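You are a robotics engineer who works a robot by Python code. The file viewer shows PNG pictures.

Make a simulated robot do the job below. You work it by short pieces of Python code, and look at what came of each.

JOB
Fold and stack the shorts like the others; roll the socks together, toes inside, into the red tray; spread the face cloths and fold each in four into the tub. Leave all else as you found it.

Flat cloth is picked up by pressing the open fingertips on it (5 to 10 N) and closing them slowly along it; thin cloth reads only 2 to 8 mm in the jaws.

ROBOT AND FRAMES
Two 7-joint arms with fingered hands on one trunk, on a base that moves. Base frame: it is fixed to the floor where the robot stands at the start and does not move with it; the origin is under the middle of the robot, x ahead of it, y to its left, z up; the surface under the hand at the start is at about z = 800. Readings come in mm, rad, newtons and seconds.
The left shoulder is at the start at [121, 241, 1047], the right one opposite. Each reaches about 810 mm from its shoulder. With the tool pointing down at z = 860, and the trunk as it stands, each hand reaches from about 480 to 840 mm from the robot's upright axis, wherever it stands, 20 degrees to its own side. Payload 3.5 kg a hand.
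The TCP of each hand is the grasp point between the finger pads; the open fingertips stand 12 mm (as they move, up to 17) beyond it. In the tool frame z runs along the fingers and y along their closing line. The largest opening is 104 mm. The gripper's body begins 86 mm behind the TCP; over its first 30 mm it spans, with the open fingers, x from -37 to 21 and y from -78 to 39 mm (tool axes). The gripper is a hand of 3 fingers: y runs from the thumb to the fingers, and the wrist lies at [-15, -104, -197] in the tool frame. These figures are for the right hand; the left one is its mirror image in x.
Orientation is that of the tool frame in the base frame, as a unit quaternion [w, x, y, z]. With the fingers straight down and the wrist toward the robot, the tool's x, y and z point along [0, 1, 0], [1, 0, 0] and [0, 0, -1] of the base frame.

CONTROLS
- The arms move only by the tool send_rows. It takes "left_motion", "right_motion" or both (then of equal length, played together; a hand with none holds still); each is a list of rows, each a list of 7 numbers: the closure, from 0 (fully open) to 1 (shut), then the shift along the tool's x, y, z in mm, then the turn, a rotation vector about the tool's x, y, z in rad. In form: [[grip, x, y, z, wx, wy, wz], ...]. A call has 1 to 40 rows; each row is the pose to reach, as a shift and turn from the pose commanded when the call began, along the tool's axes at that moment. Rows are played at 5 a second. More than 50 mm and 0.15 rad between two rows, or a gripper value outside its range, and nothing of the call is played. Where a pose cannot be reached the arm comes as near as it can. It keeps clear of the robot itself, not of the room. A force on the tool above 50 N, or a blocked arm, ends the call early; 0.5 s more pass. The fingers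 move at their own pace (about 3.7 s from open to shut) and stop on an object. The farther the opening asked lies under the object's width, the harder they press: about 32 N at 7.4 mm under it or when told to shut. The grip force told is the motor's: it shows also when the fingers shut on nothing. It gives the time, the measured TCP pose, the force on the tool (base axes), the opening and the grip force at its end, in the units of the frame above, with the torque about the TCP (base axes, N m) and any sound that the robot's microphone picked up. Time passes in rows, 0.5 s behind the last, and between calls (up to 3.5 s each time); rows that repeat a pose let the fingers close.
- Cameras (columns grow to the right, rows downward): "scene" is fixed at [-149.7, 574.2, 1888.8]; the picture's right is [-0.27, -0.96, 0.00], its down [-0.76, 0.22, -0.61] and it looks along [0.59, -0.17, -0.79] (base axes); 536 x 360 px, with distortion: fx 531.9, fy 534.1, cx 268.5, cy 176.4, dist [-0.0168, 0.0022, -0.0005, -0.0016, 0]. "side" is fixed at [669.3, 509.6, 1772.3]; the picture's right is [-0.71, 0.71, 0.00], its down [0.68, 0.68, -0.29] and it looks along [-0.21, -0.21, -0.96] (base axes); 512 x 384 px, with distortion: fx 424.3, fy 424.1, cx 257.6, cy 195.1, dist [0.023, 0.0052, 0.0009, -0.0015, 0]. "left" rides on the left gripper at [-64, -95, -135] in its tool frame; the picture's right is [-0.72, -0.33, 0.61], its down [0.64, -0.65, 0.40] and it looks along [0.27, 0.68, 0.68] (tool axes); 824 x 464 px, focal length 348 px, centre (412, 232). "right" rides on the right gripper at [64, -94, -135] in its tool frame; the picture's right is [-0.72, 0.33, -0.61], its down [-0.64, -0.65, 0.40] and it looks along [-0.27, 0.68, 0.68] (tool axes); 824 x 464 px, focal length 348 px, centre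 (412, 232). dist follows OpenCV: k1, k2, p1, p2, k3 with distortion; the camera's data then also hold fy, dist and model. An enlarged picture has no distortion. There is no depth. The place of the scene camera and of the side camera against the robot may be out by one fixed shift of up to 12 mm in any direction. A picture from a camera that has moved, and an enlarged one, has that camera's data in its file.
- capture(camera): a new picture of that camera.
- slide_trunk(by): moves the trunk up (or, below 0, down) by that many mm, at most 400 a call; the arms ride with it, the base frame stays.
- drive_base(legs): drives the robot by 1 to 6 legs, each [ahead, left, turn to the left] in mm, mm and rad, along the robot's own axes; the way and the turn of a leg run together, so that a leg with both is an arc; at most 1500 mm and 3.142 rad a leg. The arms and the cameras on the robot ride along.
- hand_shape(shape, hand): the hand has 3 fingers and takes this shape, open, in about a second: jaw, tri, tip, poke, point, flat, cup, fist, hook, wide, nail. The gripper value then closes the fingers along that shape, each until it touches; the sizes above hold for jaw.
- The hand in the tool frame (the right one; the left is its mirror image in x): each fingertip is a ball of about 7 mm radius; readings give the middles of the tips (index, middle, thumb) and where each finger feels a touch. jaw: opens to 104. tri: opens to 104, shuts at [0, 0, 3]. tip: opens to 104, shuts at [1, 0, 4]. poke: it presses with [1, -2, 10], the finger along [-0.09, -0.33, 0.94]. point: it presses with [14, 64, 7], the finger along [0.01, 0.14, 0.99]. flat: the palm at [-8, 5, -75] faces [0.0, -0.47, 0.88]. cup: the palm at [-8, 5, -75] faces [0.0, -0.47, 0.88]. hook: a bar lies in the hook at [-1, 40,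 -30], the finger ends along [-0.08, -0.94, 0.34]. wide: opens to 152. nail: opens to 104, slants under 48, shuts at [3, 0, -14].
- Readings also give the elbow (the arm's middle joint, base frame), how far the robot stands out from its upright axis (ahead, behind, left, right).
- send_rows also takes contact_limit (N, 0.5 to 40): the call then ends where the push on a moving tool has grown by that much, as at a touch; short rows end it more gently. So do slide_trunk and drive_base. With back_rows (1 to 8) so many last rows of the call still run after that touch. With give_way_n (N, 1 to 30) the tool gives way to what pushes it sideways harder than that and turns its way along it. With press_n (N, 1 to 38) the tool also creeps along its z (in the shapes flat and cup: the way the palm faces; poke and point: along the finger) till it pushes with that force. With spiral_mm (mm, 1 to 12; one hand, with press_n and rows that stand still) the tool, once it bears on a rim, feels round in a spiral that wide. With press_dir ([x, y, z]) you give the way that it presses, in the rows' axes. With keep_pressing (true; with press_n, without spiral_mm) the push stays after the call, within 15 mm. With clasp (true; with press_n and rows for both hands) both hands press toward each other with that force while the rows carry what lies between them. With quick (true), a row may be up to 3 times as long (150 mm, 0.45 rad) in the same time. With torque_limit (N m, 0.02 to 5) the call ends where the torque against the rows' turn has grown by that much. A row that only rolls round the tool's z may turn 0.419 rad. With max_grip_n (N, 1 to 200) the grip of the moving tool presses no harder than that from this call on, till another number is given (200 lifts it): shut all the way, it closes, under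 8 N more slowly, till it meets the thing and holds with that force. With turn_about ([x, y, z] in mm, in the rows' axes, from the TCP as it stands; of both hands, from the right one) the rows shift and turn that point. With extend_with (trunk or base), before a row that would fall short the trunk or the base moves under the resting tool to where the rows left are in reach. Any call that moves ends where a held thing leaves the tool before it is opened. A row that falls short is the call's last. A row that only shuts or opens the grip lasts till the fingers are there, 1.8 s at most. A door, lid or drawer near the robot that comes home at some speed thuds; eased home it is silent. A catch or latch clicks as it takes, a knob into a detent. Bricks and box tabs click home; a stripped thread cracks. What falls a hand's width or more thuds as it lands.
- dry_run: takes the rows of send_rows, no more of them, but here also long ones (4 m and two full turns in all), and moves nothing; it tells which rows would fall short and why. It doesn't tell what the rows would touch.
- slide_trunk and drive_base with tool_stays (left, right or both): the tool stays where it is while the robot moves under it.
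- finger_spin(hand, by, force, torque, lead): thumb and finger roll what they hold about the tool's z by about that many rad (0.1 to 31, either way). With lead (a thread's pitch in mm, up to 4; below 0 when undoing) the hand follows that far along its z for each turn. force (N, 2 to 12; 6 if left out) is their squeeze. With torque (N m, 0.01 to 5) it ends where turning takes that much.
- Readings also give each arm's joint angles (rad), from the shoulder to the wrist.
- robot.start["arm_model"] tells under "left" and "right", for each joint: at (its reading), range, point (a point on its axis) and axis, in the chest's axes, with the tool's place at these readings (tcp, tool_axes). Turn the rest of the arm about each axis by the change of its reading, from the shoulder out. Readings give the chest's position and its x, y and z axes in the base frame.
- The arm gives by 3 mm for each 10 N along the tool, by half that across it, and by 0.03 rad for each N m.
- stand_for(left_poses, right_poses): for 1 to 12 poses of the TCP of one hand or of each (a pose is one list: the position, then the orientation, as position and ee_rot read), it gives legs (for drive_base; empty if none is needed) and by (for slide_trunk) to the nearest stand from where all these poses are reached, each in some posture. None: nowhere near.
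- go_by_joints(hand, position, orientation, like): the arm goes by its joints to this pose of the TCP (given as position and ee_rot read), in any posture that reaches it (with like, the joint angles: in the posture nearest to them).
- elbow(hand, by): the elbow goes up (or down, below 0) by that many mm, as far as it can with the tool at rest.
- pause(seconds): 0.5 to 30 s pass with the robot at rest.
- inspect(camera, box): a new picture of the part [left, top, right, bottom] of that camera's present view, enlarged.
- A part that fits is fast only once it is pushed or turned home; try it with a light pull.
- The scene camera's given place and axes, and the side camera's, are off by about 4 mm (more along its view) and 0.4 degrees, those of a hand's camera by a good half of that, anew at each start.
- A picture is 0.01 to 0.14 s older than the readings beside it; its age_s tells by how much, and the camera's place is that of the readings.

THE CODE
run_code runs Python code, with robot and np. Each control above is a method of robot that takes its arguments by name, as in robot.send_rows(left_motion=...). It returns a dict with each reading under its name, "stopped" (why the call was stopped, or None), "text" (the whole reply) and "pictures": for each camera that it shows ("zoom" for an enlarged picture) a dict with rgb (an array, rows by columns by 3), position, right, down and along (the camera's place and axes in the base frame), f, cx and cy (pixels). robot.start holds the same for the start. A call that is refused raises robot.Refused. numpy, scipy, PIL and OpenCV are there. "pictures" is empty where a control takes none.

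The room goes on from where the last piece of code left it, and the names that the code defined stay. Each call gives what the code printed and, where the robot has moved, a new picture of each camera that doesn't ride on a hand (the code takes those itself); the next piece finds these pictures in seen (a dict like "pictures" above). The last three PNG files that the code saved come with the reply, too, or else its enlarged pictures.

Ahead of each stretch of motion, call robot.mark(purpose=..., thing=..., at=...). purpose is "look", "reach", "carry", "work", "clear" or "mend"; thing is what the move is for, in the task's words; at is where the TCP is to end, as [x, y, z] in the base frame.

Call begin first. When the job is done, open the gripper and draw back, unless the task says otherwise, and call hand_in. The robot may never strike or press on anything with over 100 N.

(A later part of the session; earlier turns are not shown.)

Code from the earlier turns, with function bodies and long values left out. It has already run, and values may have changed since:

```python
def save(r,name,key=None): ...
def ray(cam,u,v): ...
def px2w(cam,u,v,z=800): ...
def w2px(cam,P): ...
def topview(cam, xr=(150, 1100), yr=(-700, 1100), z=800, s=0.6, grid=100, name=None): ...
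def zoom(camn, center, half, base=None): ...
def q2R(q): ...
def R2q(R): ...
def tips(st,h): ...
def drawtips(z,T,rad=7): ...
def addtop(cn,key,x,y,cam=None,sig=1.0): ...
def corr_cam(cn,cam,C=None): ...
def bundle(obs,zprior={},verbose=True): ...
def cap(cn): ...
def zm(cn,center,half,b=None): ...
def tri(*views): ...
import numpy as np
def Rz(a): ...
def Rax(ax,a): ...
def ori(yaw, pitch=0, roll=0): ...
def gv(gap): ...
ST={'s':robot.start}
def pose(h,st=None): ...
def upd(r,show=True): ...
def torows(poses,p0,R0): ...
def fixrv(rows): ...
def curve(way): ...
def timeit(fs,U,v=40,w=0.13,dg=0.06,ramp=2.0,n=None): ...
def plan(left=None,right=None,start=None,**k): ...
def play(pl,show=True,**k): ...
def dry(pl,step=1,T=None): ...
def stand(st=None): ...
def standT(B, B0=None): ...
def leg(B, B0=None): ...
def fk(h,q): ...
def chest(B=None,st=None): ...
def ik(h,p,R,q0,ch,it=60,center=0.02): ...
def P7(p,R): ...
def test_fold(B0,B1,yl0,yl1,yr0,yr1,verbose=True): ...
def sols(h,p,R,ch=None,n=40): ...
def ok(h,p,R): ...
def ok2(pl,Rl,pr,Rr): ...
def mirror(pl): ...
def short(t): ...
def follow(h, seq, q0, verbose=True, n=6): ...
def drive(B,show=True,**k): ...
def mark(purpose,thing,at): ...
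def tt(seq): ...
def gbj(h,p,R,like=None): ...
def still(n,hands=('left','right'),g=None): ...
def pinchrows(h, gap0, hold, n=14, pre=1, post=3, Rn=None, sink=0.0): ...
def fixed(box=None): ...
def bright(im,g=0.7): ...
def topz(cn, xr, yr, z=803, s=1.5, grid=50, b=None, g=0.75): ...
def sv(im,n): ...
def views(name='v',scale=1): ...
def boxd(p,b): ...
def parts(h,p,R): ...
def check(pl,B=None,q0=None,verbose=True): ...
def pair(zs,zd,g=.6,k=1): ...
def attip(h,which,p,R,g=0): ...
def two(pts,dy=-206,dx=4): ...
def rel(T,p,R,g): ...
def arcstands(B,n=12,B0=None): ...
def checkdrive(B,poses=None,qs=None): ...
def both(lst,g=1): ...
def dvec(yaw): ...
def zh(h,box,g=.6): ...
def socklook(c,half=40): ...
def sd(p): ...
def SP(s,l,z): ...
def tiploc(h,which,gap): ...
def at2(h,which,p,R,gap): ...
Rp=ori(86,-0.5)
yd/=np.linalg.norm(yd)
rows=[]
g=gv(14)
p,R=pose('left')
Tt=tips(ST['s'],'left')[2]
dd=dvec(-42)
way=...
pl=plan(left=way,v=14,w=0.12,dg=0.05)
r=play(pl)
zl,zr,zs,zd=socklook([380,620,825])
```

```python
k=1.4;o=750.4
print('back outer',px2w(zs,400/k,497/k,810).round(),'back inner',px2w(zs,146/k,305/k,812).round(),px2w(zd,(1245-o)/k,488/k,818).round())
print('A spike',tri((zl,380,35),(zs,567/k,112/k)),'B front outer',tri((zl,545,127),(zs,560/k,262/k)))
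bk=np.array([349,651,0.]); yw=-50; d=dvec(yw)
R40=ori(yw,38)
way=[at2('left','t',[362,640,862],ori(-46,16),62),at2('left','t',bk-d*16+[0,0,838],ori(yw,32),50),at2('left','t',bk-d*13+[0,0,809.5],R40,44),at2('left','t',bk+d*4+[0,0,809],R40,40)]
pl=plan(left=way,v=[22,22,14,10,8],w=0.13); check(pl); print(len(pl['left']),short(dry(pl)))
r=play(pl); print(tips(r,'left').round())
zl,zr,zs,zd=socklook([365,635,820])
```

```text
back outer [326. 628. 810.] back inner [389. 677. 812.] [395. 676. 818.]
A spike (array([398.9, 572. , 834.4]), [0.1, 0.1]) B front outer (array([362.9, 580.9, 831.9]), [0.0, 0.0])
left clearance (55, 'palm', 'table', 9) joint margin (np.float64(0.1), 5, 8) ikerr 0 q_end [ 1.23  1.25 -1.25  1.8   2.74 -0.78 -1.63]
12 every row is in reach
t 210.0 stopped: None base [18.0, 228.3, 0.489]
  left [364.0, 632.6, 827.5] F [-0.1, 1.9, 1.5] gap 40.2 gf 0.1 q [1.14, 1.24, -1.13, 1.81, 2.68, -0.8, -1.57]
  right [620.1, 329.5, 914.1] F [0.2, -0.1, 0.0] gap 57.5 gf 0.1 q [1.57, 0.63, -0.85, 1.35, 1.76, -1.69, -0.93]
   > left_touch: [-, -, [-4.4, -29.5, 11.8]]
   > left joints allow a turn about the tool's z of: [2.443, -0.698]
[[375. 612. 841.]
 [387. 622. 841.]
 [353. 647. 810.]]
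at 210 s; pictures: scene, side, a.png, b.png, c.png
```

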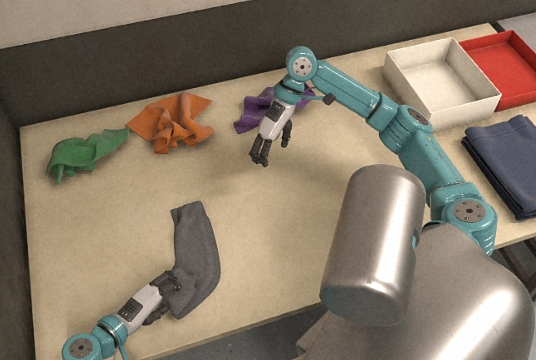

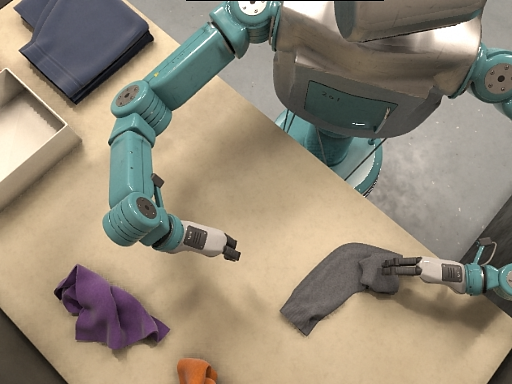

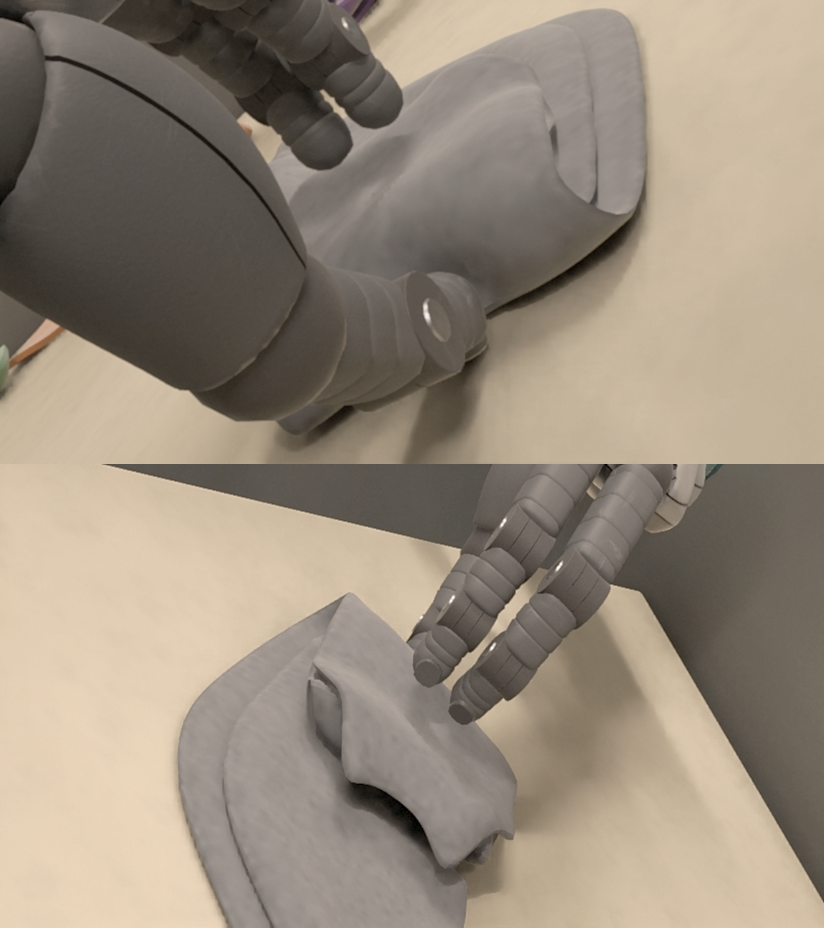

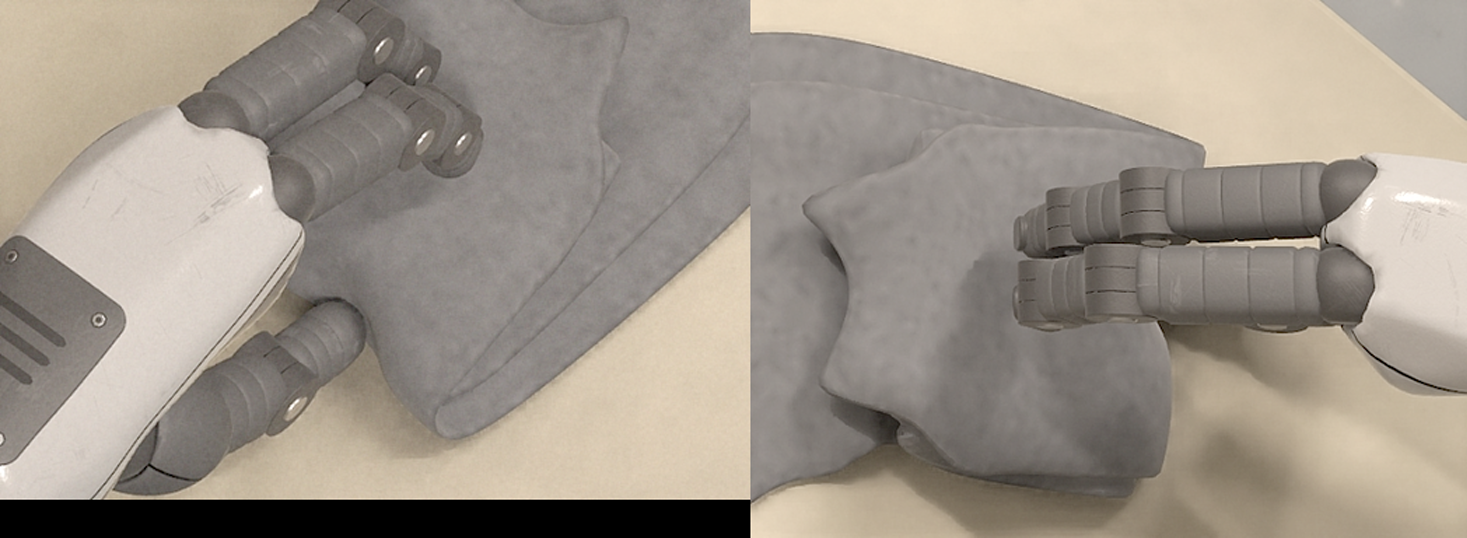

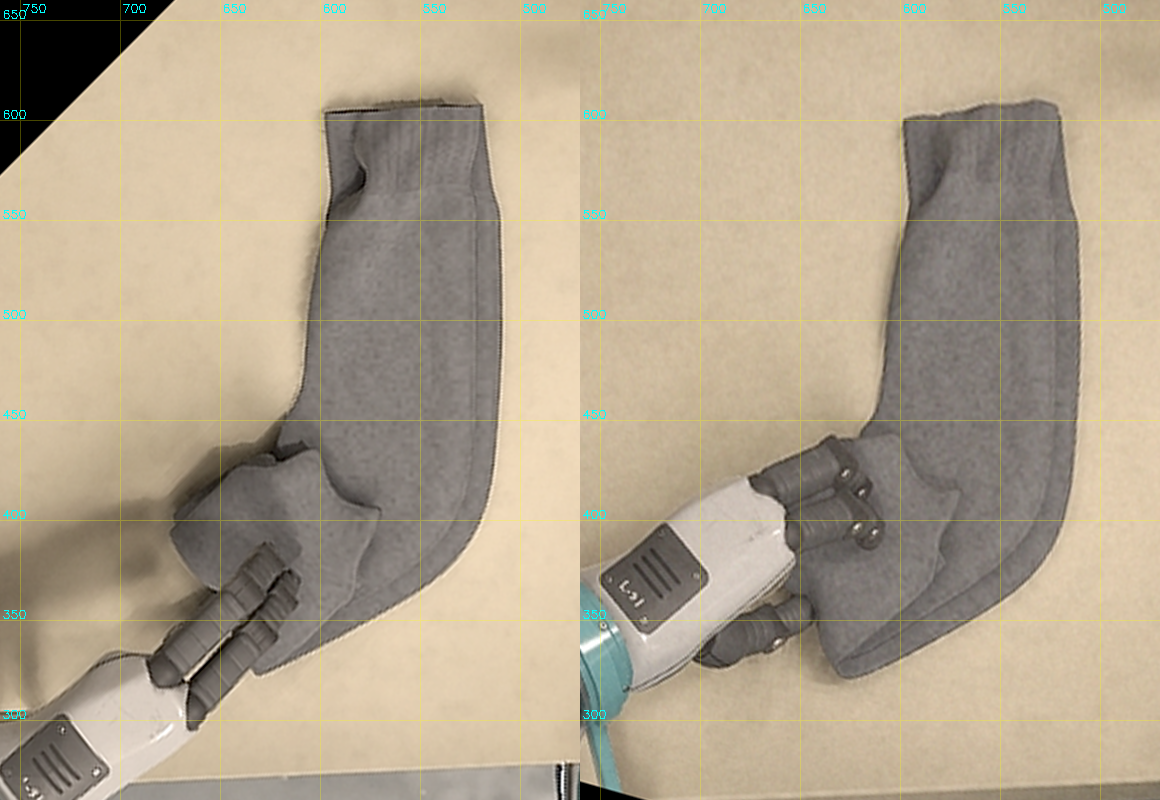

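```python
Tt=tips(ST['s'],'left')[2]; Tt[2]=809.3
rows=[at2('left','t',Tt+d*20*f,R40,40*(1-f)) for f in np.linspace(0,1,10)[1:]]
r=play({'left':rows+[rows[-1]]*2},max_grip_n=15); print(tips(r,'left').round())
im0=bright(zh('left',[300,200,640,392])['rgb'],.6)
p=pose('left')[0]; piv=np.array([392,597,0.]); dm=dvec(-42)
pl=plan(left=[(p+d*8+[0,0,24],ori(-48,18),1),(p+dm*34+[0,0,42],ori(-44,-10),1)],v=14,w=0.12); print(short(dry(pl)))
r=play(pl)
zl,zr,zs,zd=socklook([390,610,835]); sv(np.vstack([im0,bright(zl['rgb'],.6),bright(zr['rgb'],.6)]),'a.png')
```

```text
t 212.6 stopped: None base [18.0, 228.3, 0.489]
  left [367.5, 628.1, 816.0] F [0.0, 1.4, 0.6] gap 11.7 gf 15.2 q [1.01, 1.2, -1.01, 1.79, 2.62, -0.8, -1.56]
  right [620.1, 329.5, 914.0] F [0.0, 0.0, 0.0] gap 57.5 gf 0.1 q [1.57, 0.63, -0.85, 1.34, 1.76, -1.69, -0.93]
   > left joints allow a turn about the tool's z of: [2.443, -0.698]
[[371. 616. 821.]
 [383. 626. 822.]
 [363. 630. 812.]]
every row is in reach
t 215.3 stopped: None base [18.0, 228.3, 0.489]
  left [393.2, 605.6, 857.2] F [0.2, 0.7, -0.5] gap 7.6 gf 14.7 q [1.74, 0.86, -1.36, 1.91, 1.64, -1.26, -0.23]
  right [620.2, 329.6, 913.6] F [0.0, 0.0, 0.2] gap 57.5 gf 0.0 q [1.57, 0.63, -0.85, 1.34, 1.76, -1.69, -0.94]
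   > left joints allow a turn about the tool's z of: [2.793, -3.316]
at 215 s; pictures: scene, side, b.png, c.png, a.png
```

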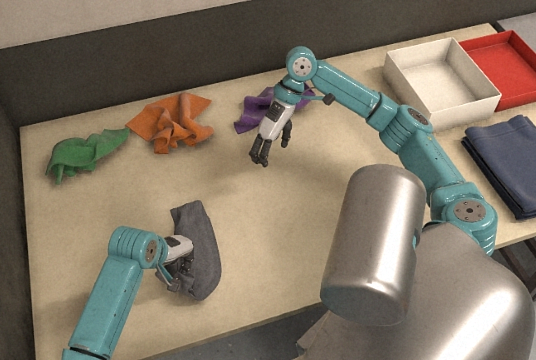

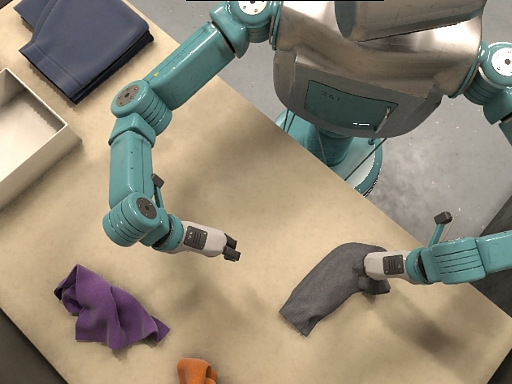

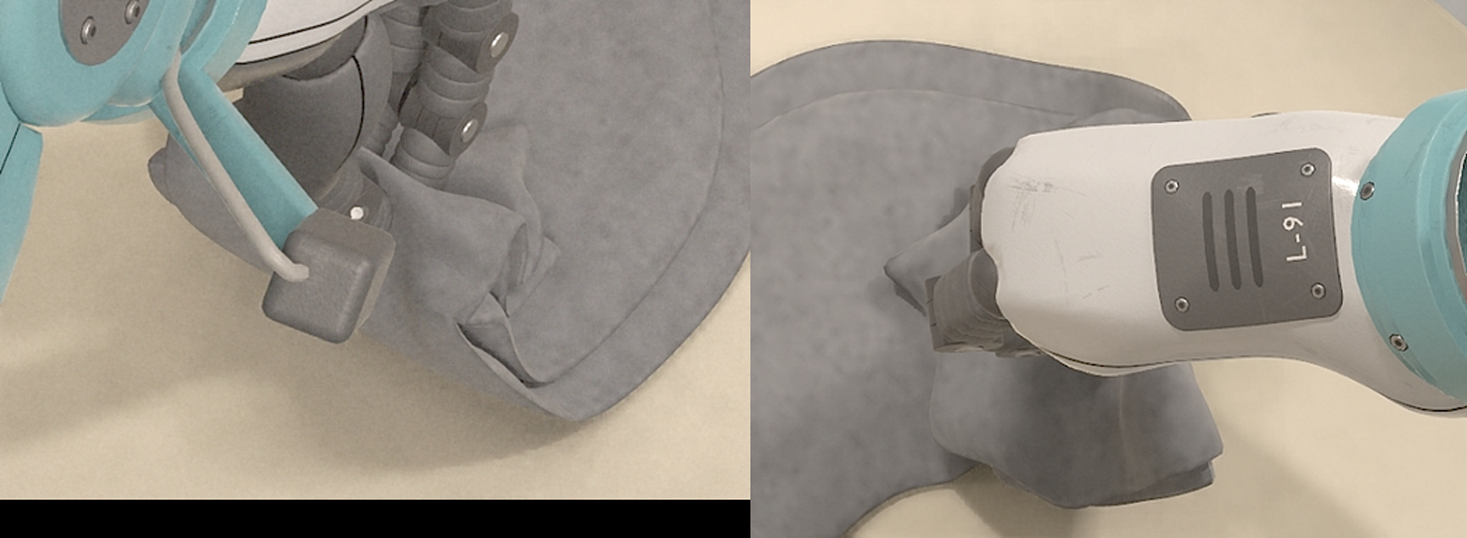

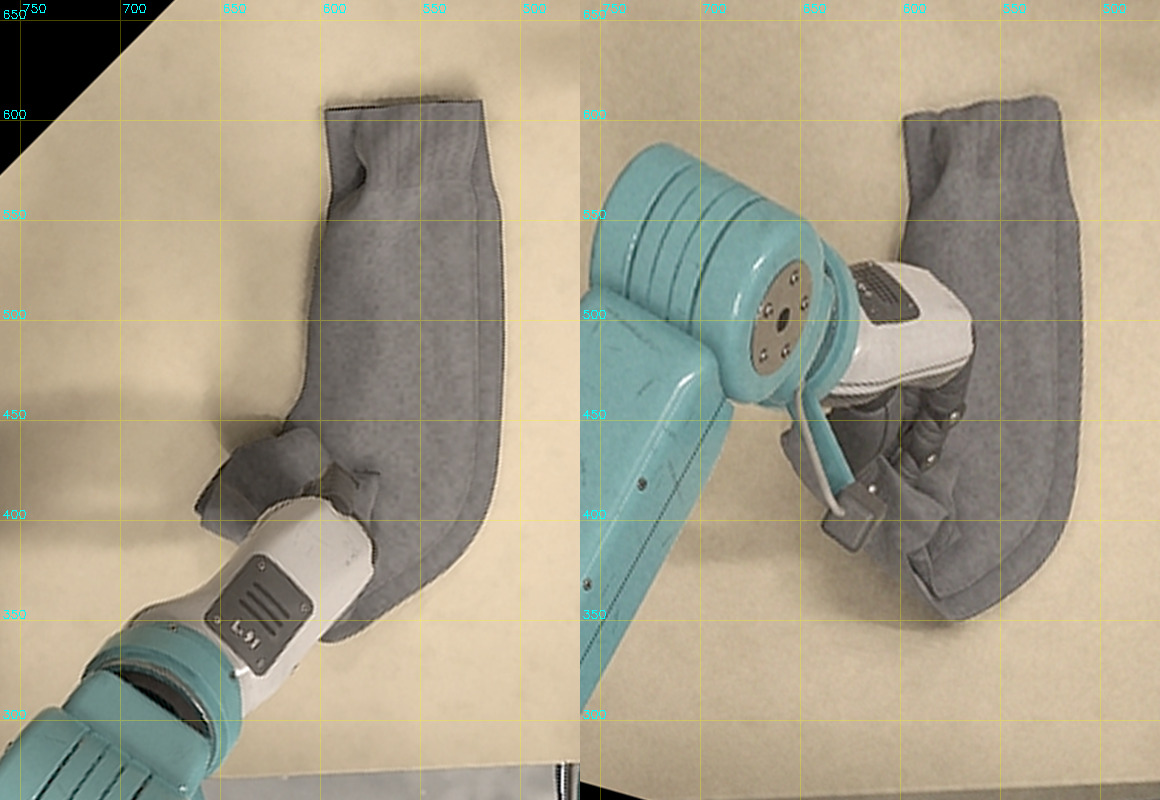

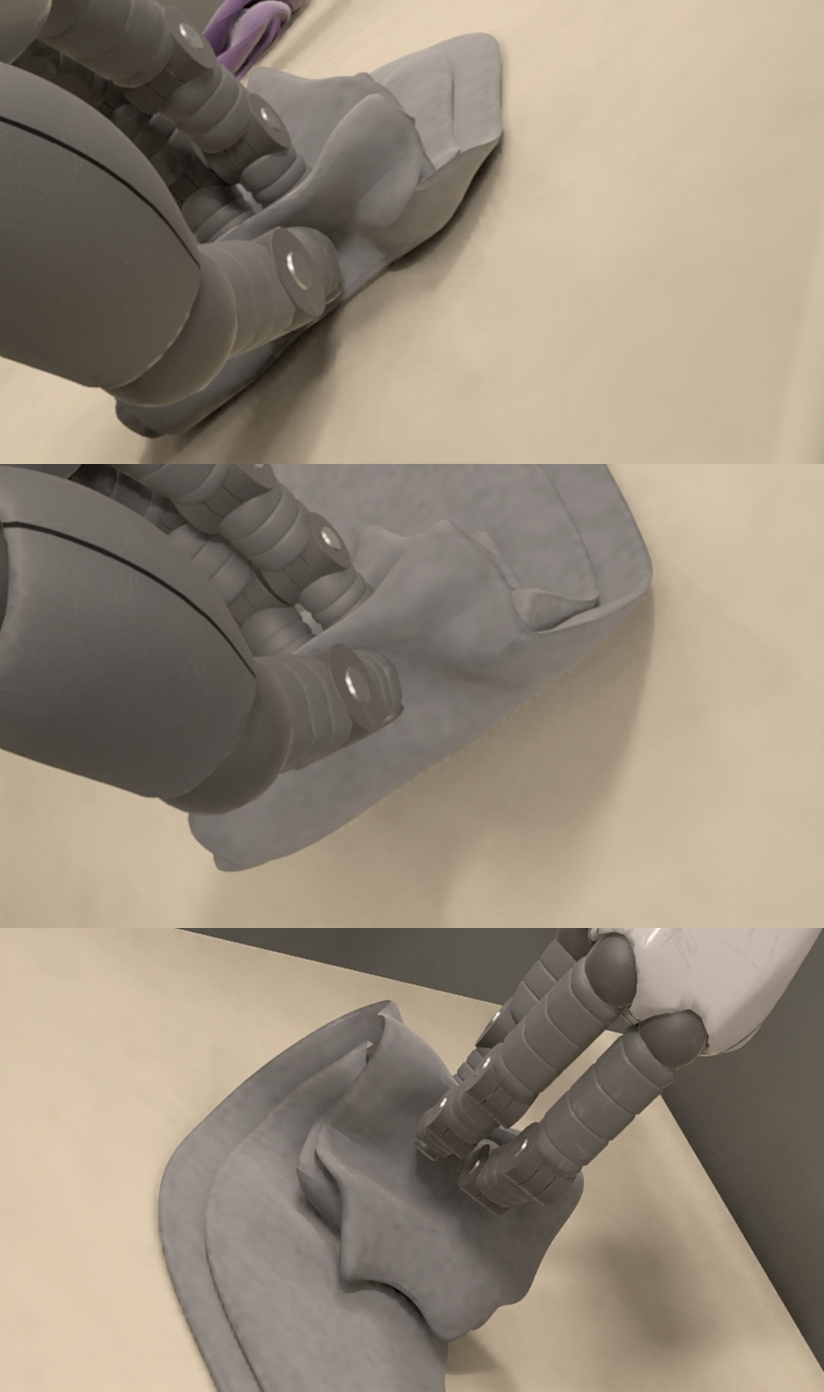

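```python
p=pose('left')[0]; dm=dvec(-41)
pl=plan(left=[(p+dm*12+[0,0,12],ori(-41,-22),1),(p+dm*42+[0,0,7],ori(-37,-40),1),(p+dm*62+[0,0,-14],ori(-34,-54),1)],v=12,w=0.1); check(pl); print(short(dry(pl)))
r=play(pl)
zl,zr,zs,zd=socklook([420,580,830])
```

```text
left clearance (73, 'palm', 'table', 9) joint margin (np.float64(0.2), 6, 9) ikerr 0 q_end [ 1.88  0.11 -1.65  1.15  1.61 -1.81 -0.05]
every row is in reach
t 217.8 stopped: None base [18.0, 228.3, 0.489]
  left [439.9, 564.8, 843.3] F [0.1, -0.7, 0.9] gap 7.4 gf 15.1 q [1.87, 0.12, -1.63, 1.15, 1.59, -1.82, -0.05]
  right [620.2, 329.6, 913.9] F [0.0, 0.4, 0.3] gap 57.5 gf 0.0 q [1.57, 0.63, -0.85, 1.34, 1.76, -1.69, -0.94]
   > left joints allow a turn about the tool's z of: [0.698, -1.745]
at 218 s; pictures: scene, side, a.png, b.png, c.png
```

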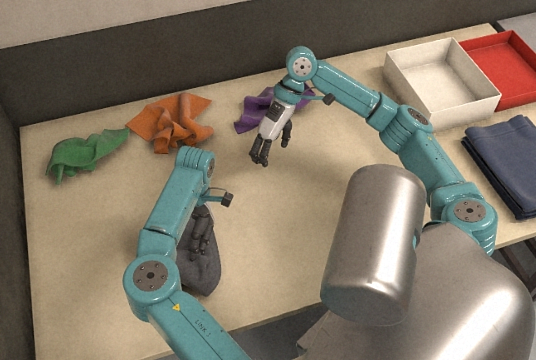

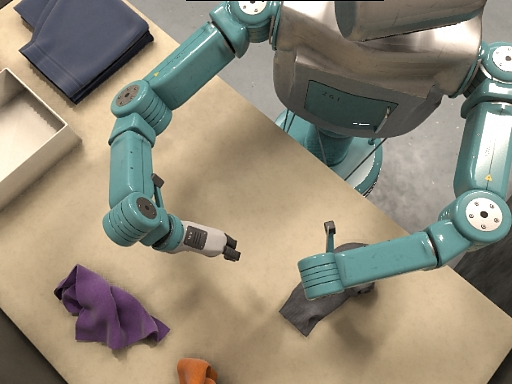

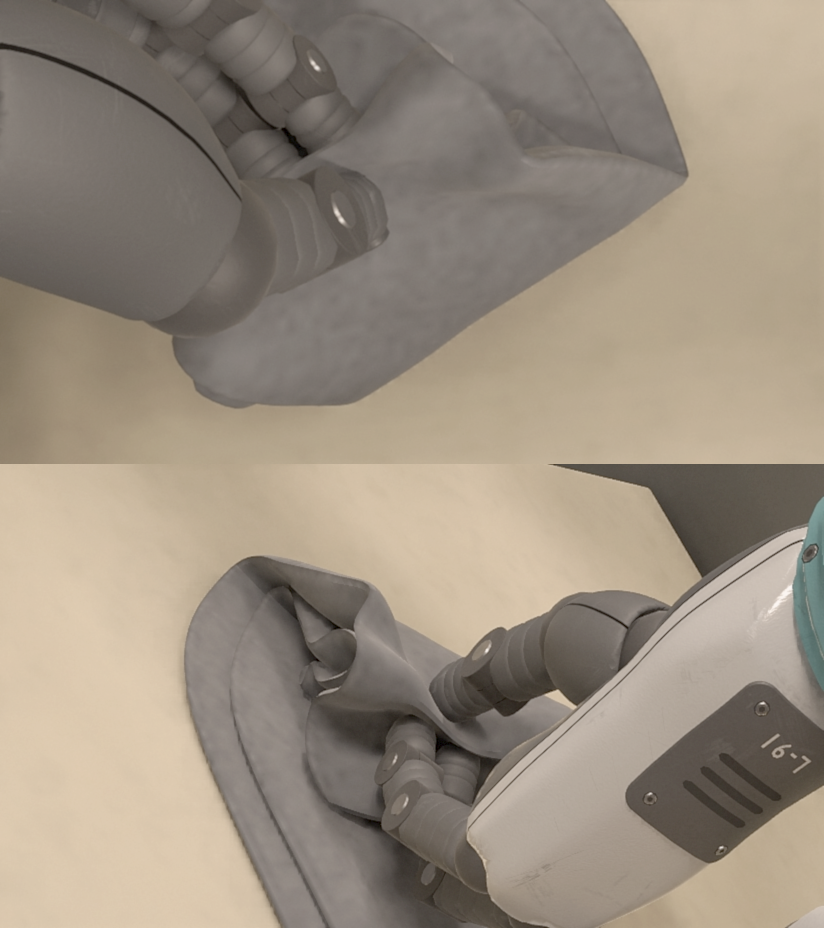

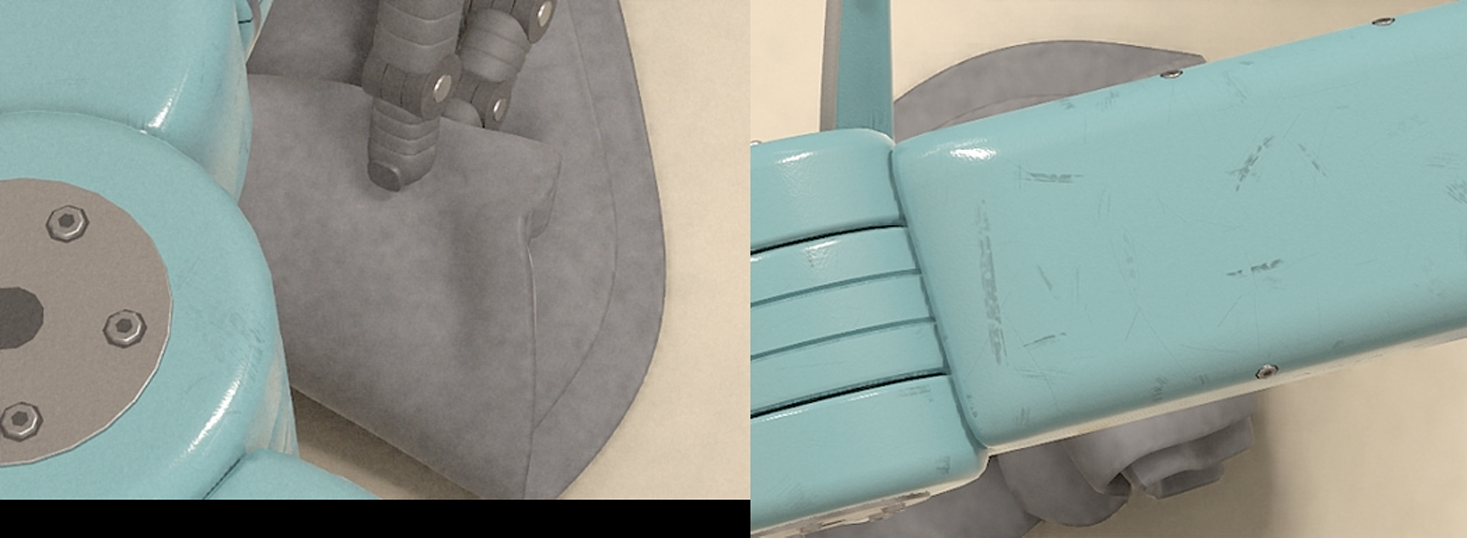

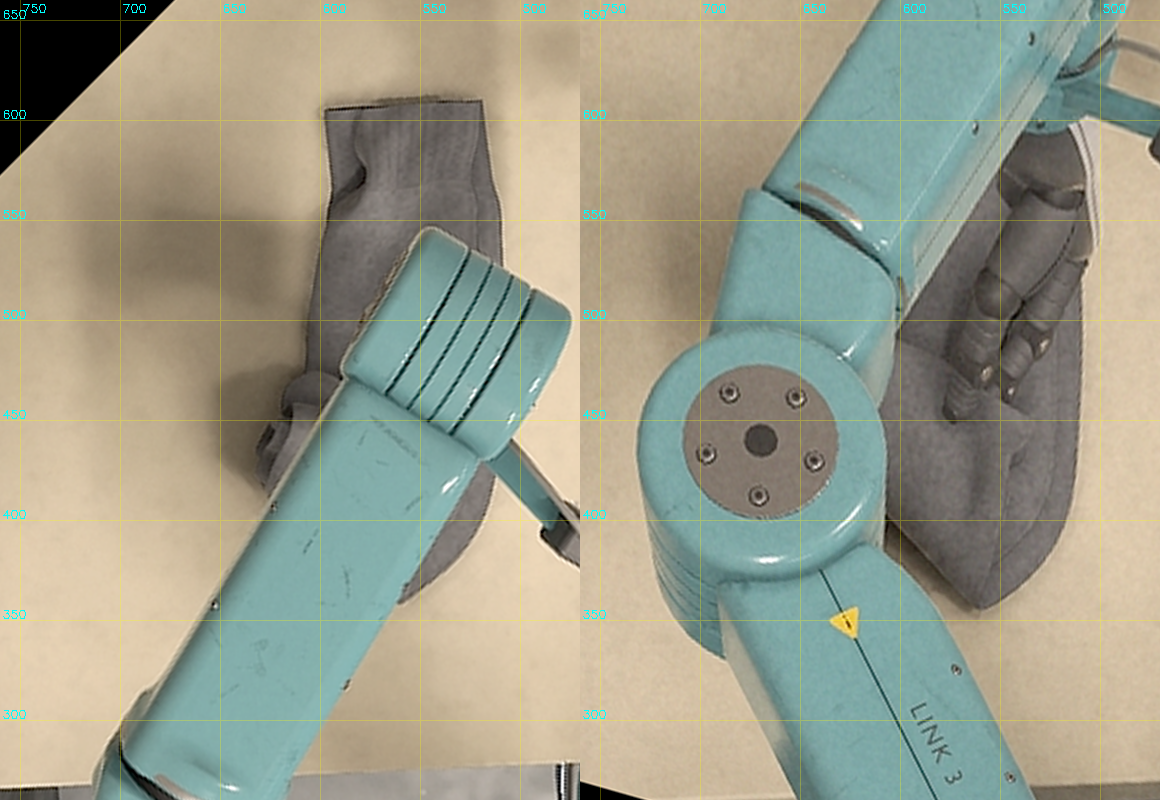

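```python
p,R=pose('left'); Tt=tips(ST['s'],'left')[2]; dd=dvec(-34)
way=[at2('left','t',Tt+dd*4+[0,0,3],ori(-34,-42),24),at2('left','t',Tt+dd*2+[0,0,10],ori(-35,-15),48),at2('left','t',[395,592,868],ori(-40,18),52)]
pl=plan(left=way,v=16,w=0.13,dg=0.05); check(pl); print(len(pl['left']),short(dry(pl)))
r=play(pl); print(tips(r,'left').round())
zl,zr,zs,zd=socklook([420,580,825])
```

```text
left clearance (74, 'elbow', 'leftwall', 15) joint margin (np.float64(0.19), 6, 0) ikerr 0 q_end [ 1.48  1.03 -1.17  2.05  1.69 -0.79 -0.3 ]
16 every row is in reach
t 221.5 stopped: None base [18.0, 228.3, 0.489]
  left [418.6, 572.6, 881.1] F [0.5, 0.7, -0.8] gap 50.4 gf 0.0 q [1.5, 1.03, -1.19, 2.05, 1.69, -0.78, -0.3]
  right [620.2, 329.6, 913.9] F [0.0, 0.2, 0.2] gap 57.5 gf 0.0 q [1.57, 0.63, -0.85, 1.34, 1.76, -1.69, -0.94]
   > left joints allow a turn about the tool's z of: [2.967, -2.793]
[[439. 548. 887.]
 [451. 560. 888.]
 [395. 593. 868.]]
at 221 s; pictures: scene, side, a.png, b.png, c.png
```

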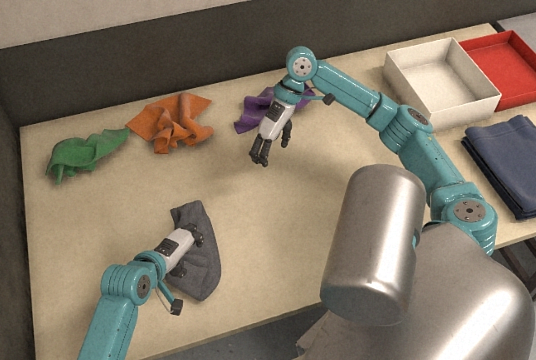

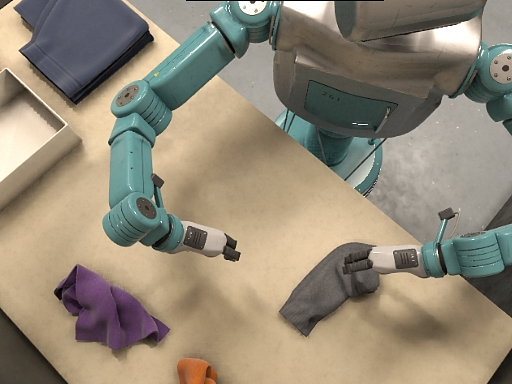

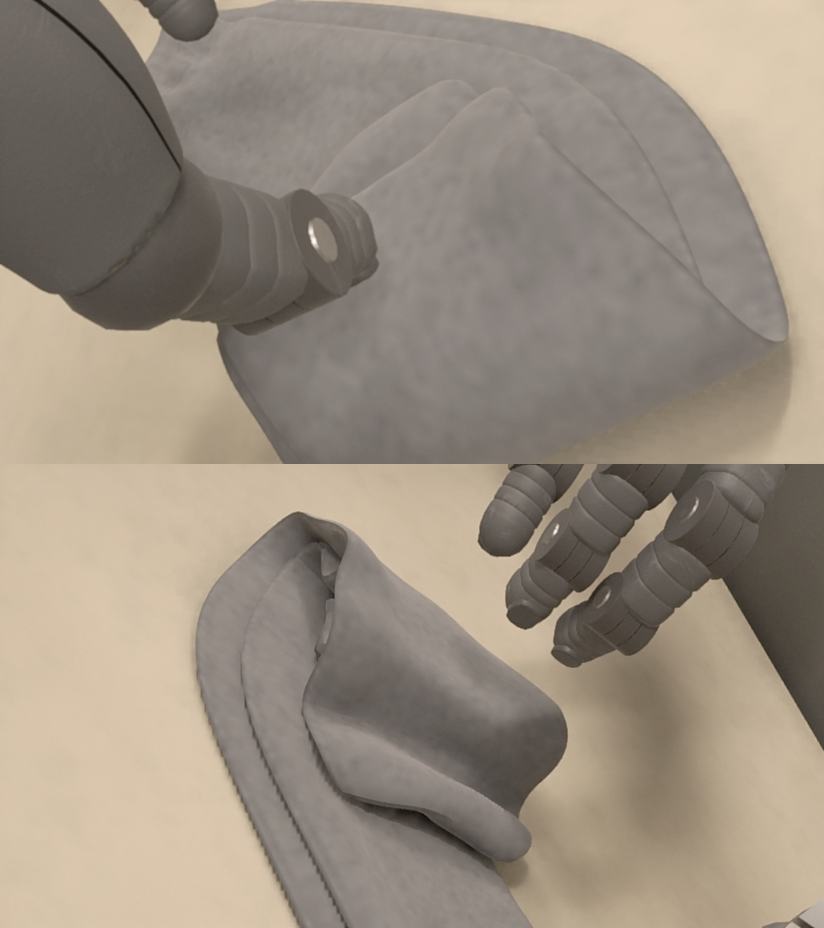

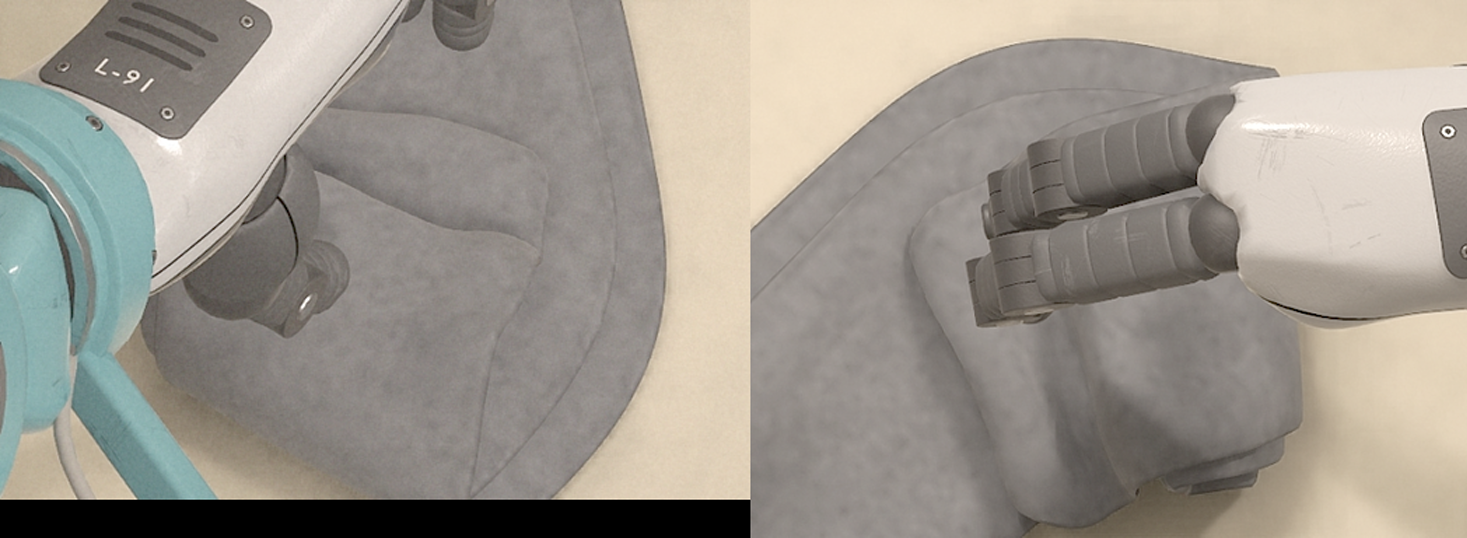

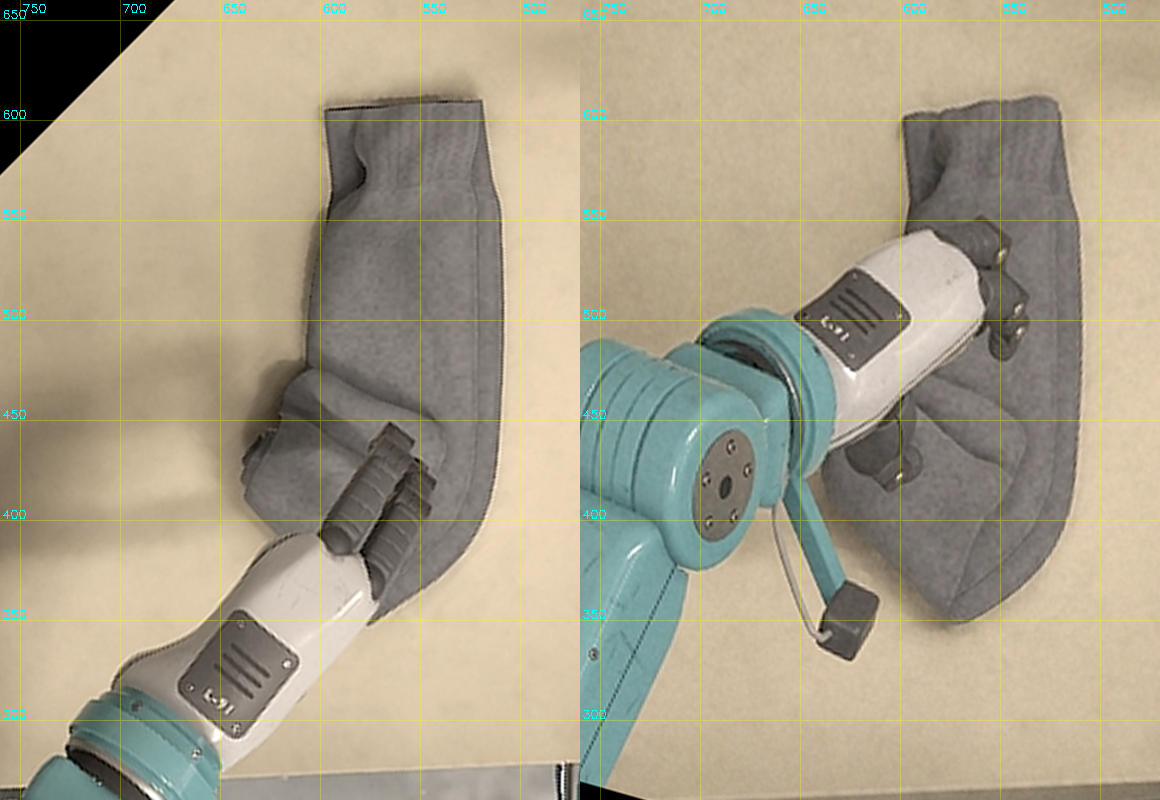

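```python
bk=np.array([381,603,0.]); yw=-43; d=dvec(yw); R40=ori(yw,34)
way=[at2('left','t',bk-d*16+[0,0,842],ori(yw,30),56),at2('left','t',bk-d*13+[0,0,810],R40,56),at2('left','t',bk+d*3+[0,0,809.5],R40,54)]
pl=plan(left=way,v=[20,14,10,8],w=0.13)
Tt=bk+d*3+[0,0,809.5]
pl['left']+=[at2('left','t',Tt+d*24*f,R40,54*(1-f)) for f in np.linspace(0,1,12)[1:]]; pl['left']+=[pl['left'][-1]]*2
p=pl['left'][-1][0]; print(p)
p2=plan(start={'left':pl['left'][-1]},left=[([402,586,846],ori(-36,12),1),([403,584,872],ori(-18,-14),1),([436,579,868],ori(-9,-36),1),([462,575,848],ori(-7,-50),1)],v=14,w=0.12)
full={'left':pl['left']+p2['left']}; check(full); print(len(full['left']),short(dry(full,step=2)))
r=play(pl,max_grip_n=15); print(tips(r,'left').round())
zl,zr,zs,zd=socklook([410,590,825])
```

```text
[403.96836833 581.58165003 815.48694426]
left clearance (48, 'palm', 'table', 19) joint margin (np.float64(0.22), 6, 37) ikerr 0 q_end [ 1.87  0.13 -1.6   0.95  1.65 -1.78  0.22]
38 every row is in reach
t 226.0 stopped: None base [18.0, 228.3, 0.489]
  left [403.8, 581.3, 816.9] F [-0.2, 1.4, 2.7] gap 15.0 gf 15.2 q [1.08, 1.12, -1.07, 1.96, 2.2, -0.52, -1.1]
  right [620.0, 329.4, 913.9] F [0.1, 0.1, 0.0] gap 57.5 gf 0.1 q [1.57, 0.63, -0.85, 1.34, 1.76, -1.69, -0.93]
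   > left joints allow a turn about the tool's z of: [2.793, -0.175]
[[409. 569. 821.]
 [421. 580. 822.]
 [398. 585. 811.]]
at 226 s; pictures: scene, side, a.png, b.png, c.png
```

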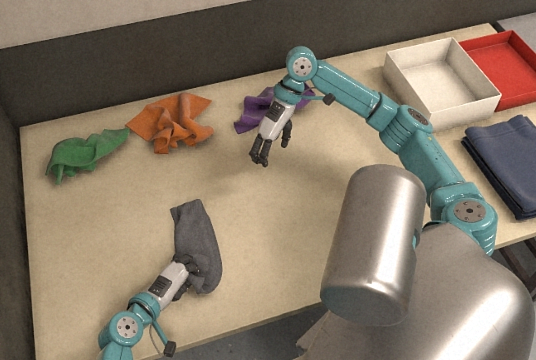

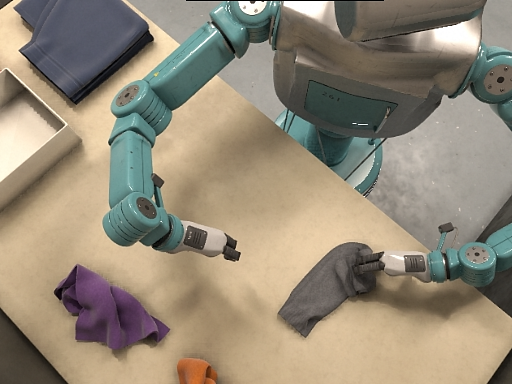

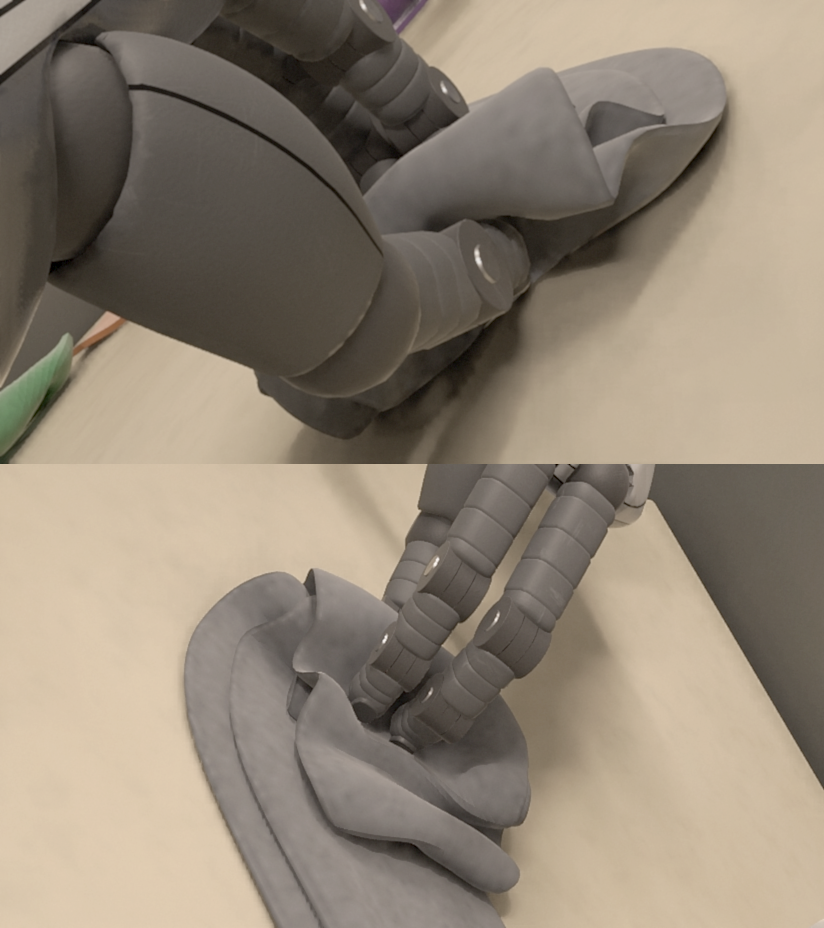

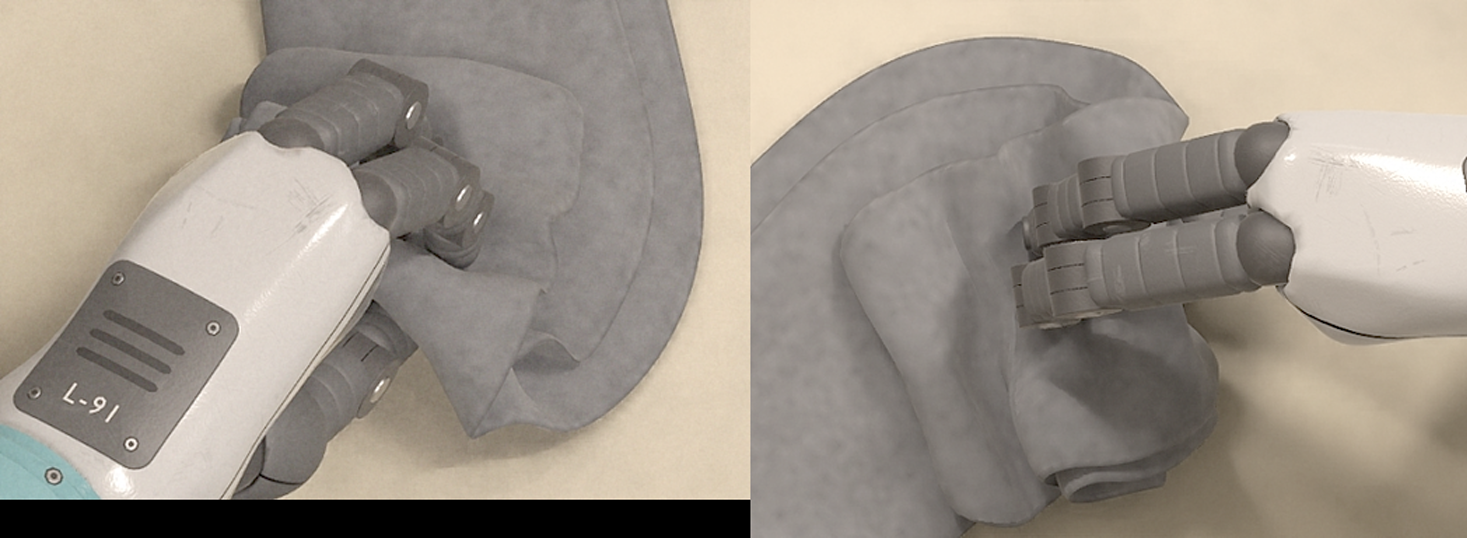

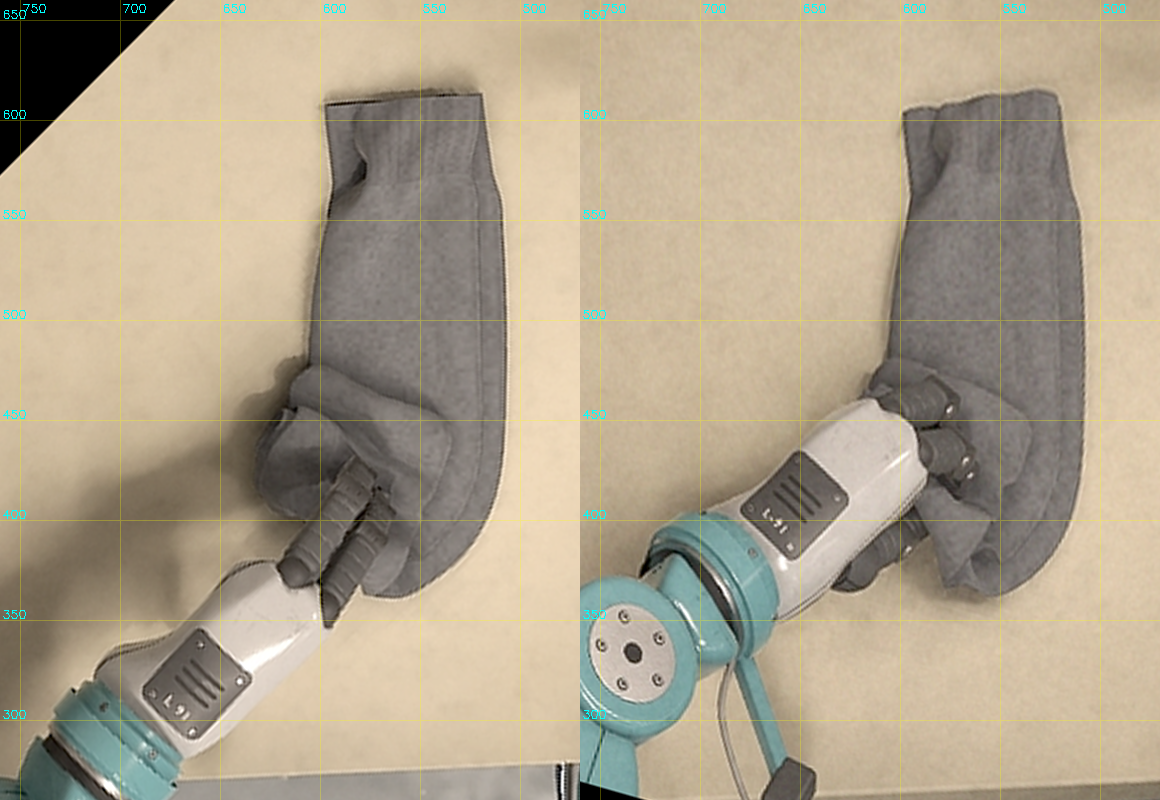

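```python
pl=plan(left=[([405,582,846],ori(-36,12),1),([407,580,869],ori(-20,-14),1),([438,574,866],ori(-11,-36),1),([462,570,848],ori(-8,-50),1)],v=14,w=0.12)
print(short(dry(pl)))
r=play(pl)
zl,zr,zs,zd=socklook([440,570,830])
```

```text
every row is in reach
t 229.7 stopped: None base [18.0, 228.3, 0.489]
  left [461.3, 569.6, 846.1] F [0.6, -0.6, 0.7] gap 10.8 gf 15.0 q [1.86, 0.12, -1.58, 0.96, 1.63, -1.79, 0.22]
  right [620.1, 329.7, 914.0] F [0.3, 0.1, 0.1] gap 57.5 gf 0.2 q [1.57, 0.63, -0.85, 1.34, 1.76, -1.69, -0.94]
   > left joints allow a turn about the tool's z of: [0.698, -1.396]
at 230 s; pictures: scene, side, a.png, b.png, c.png
```

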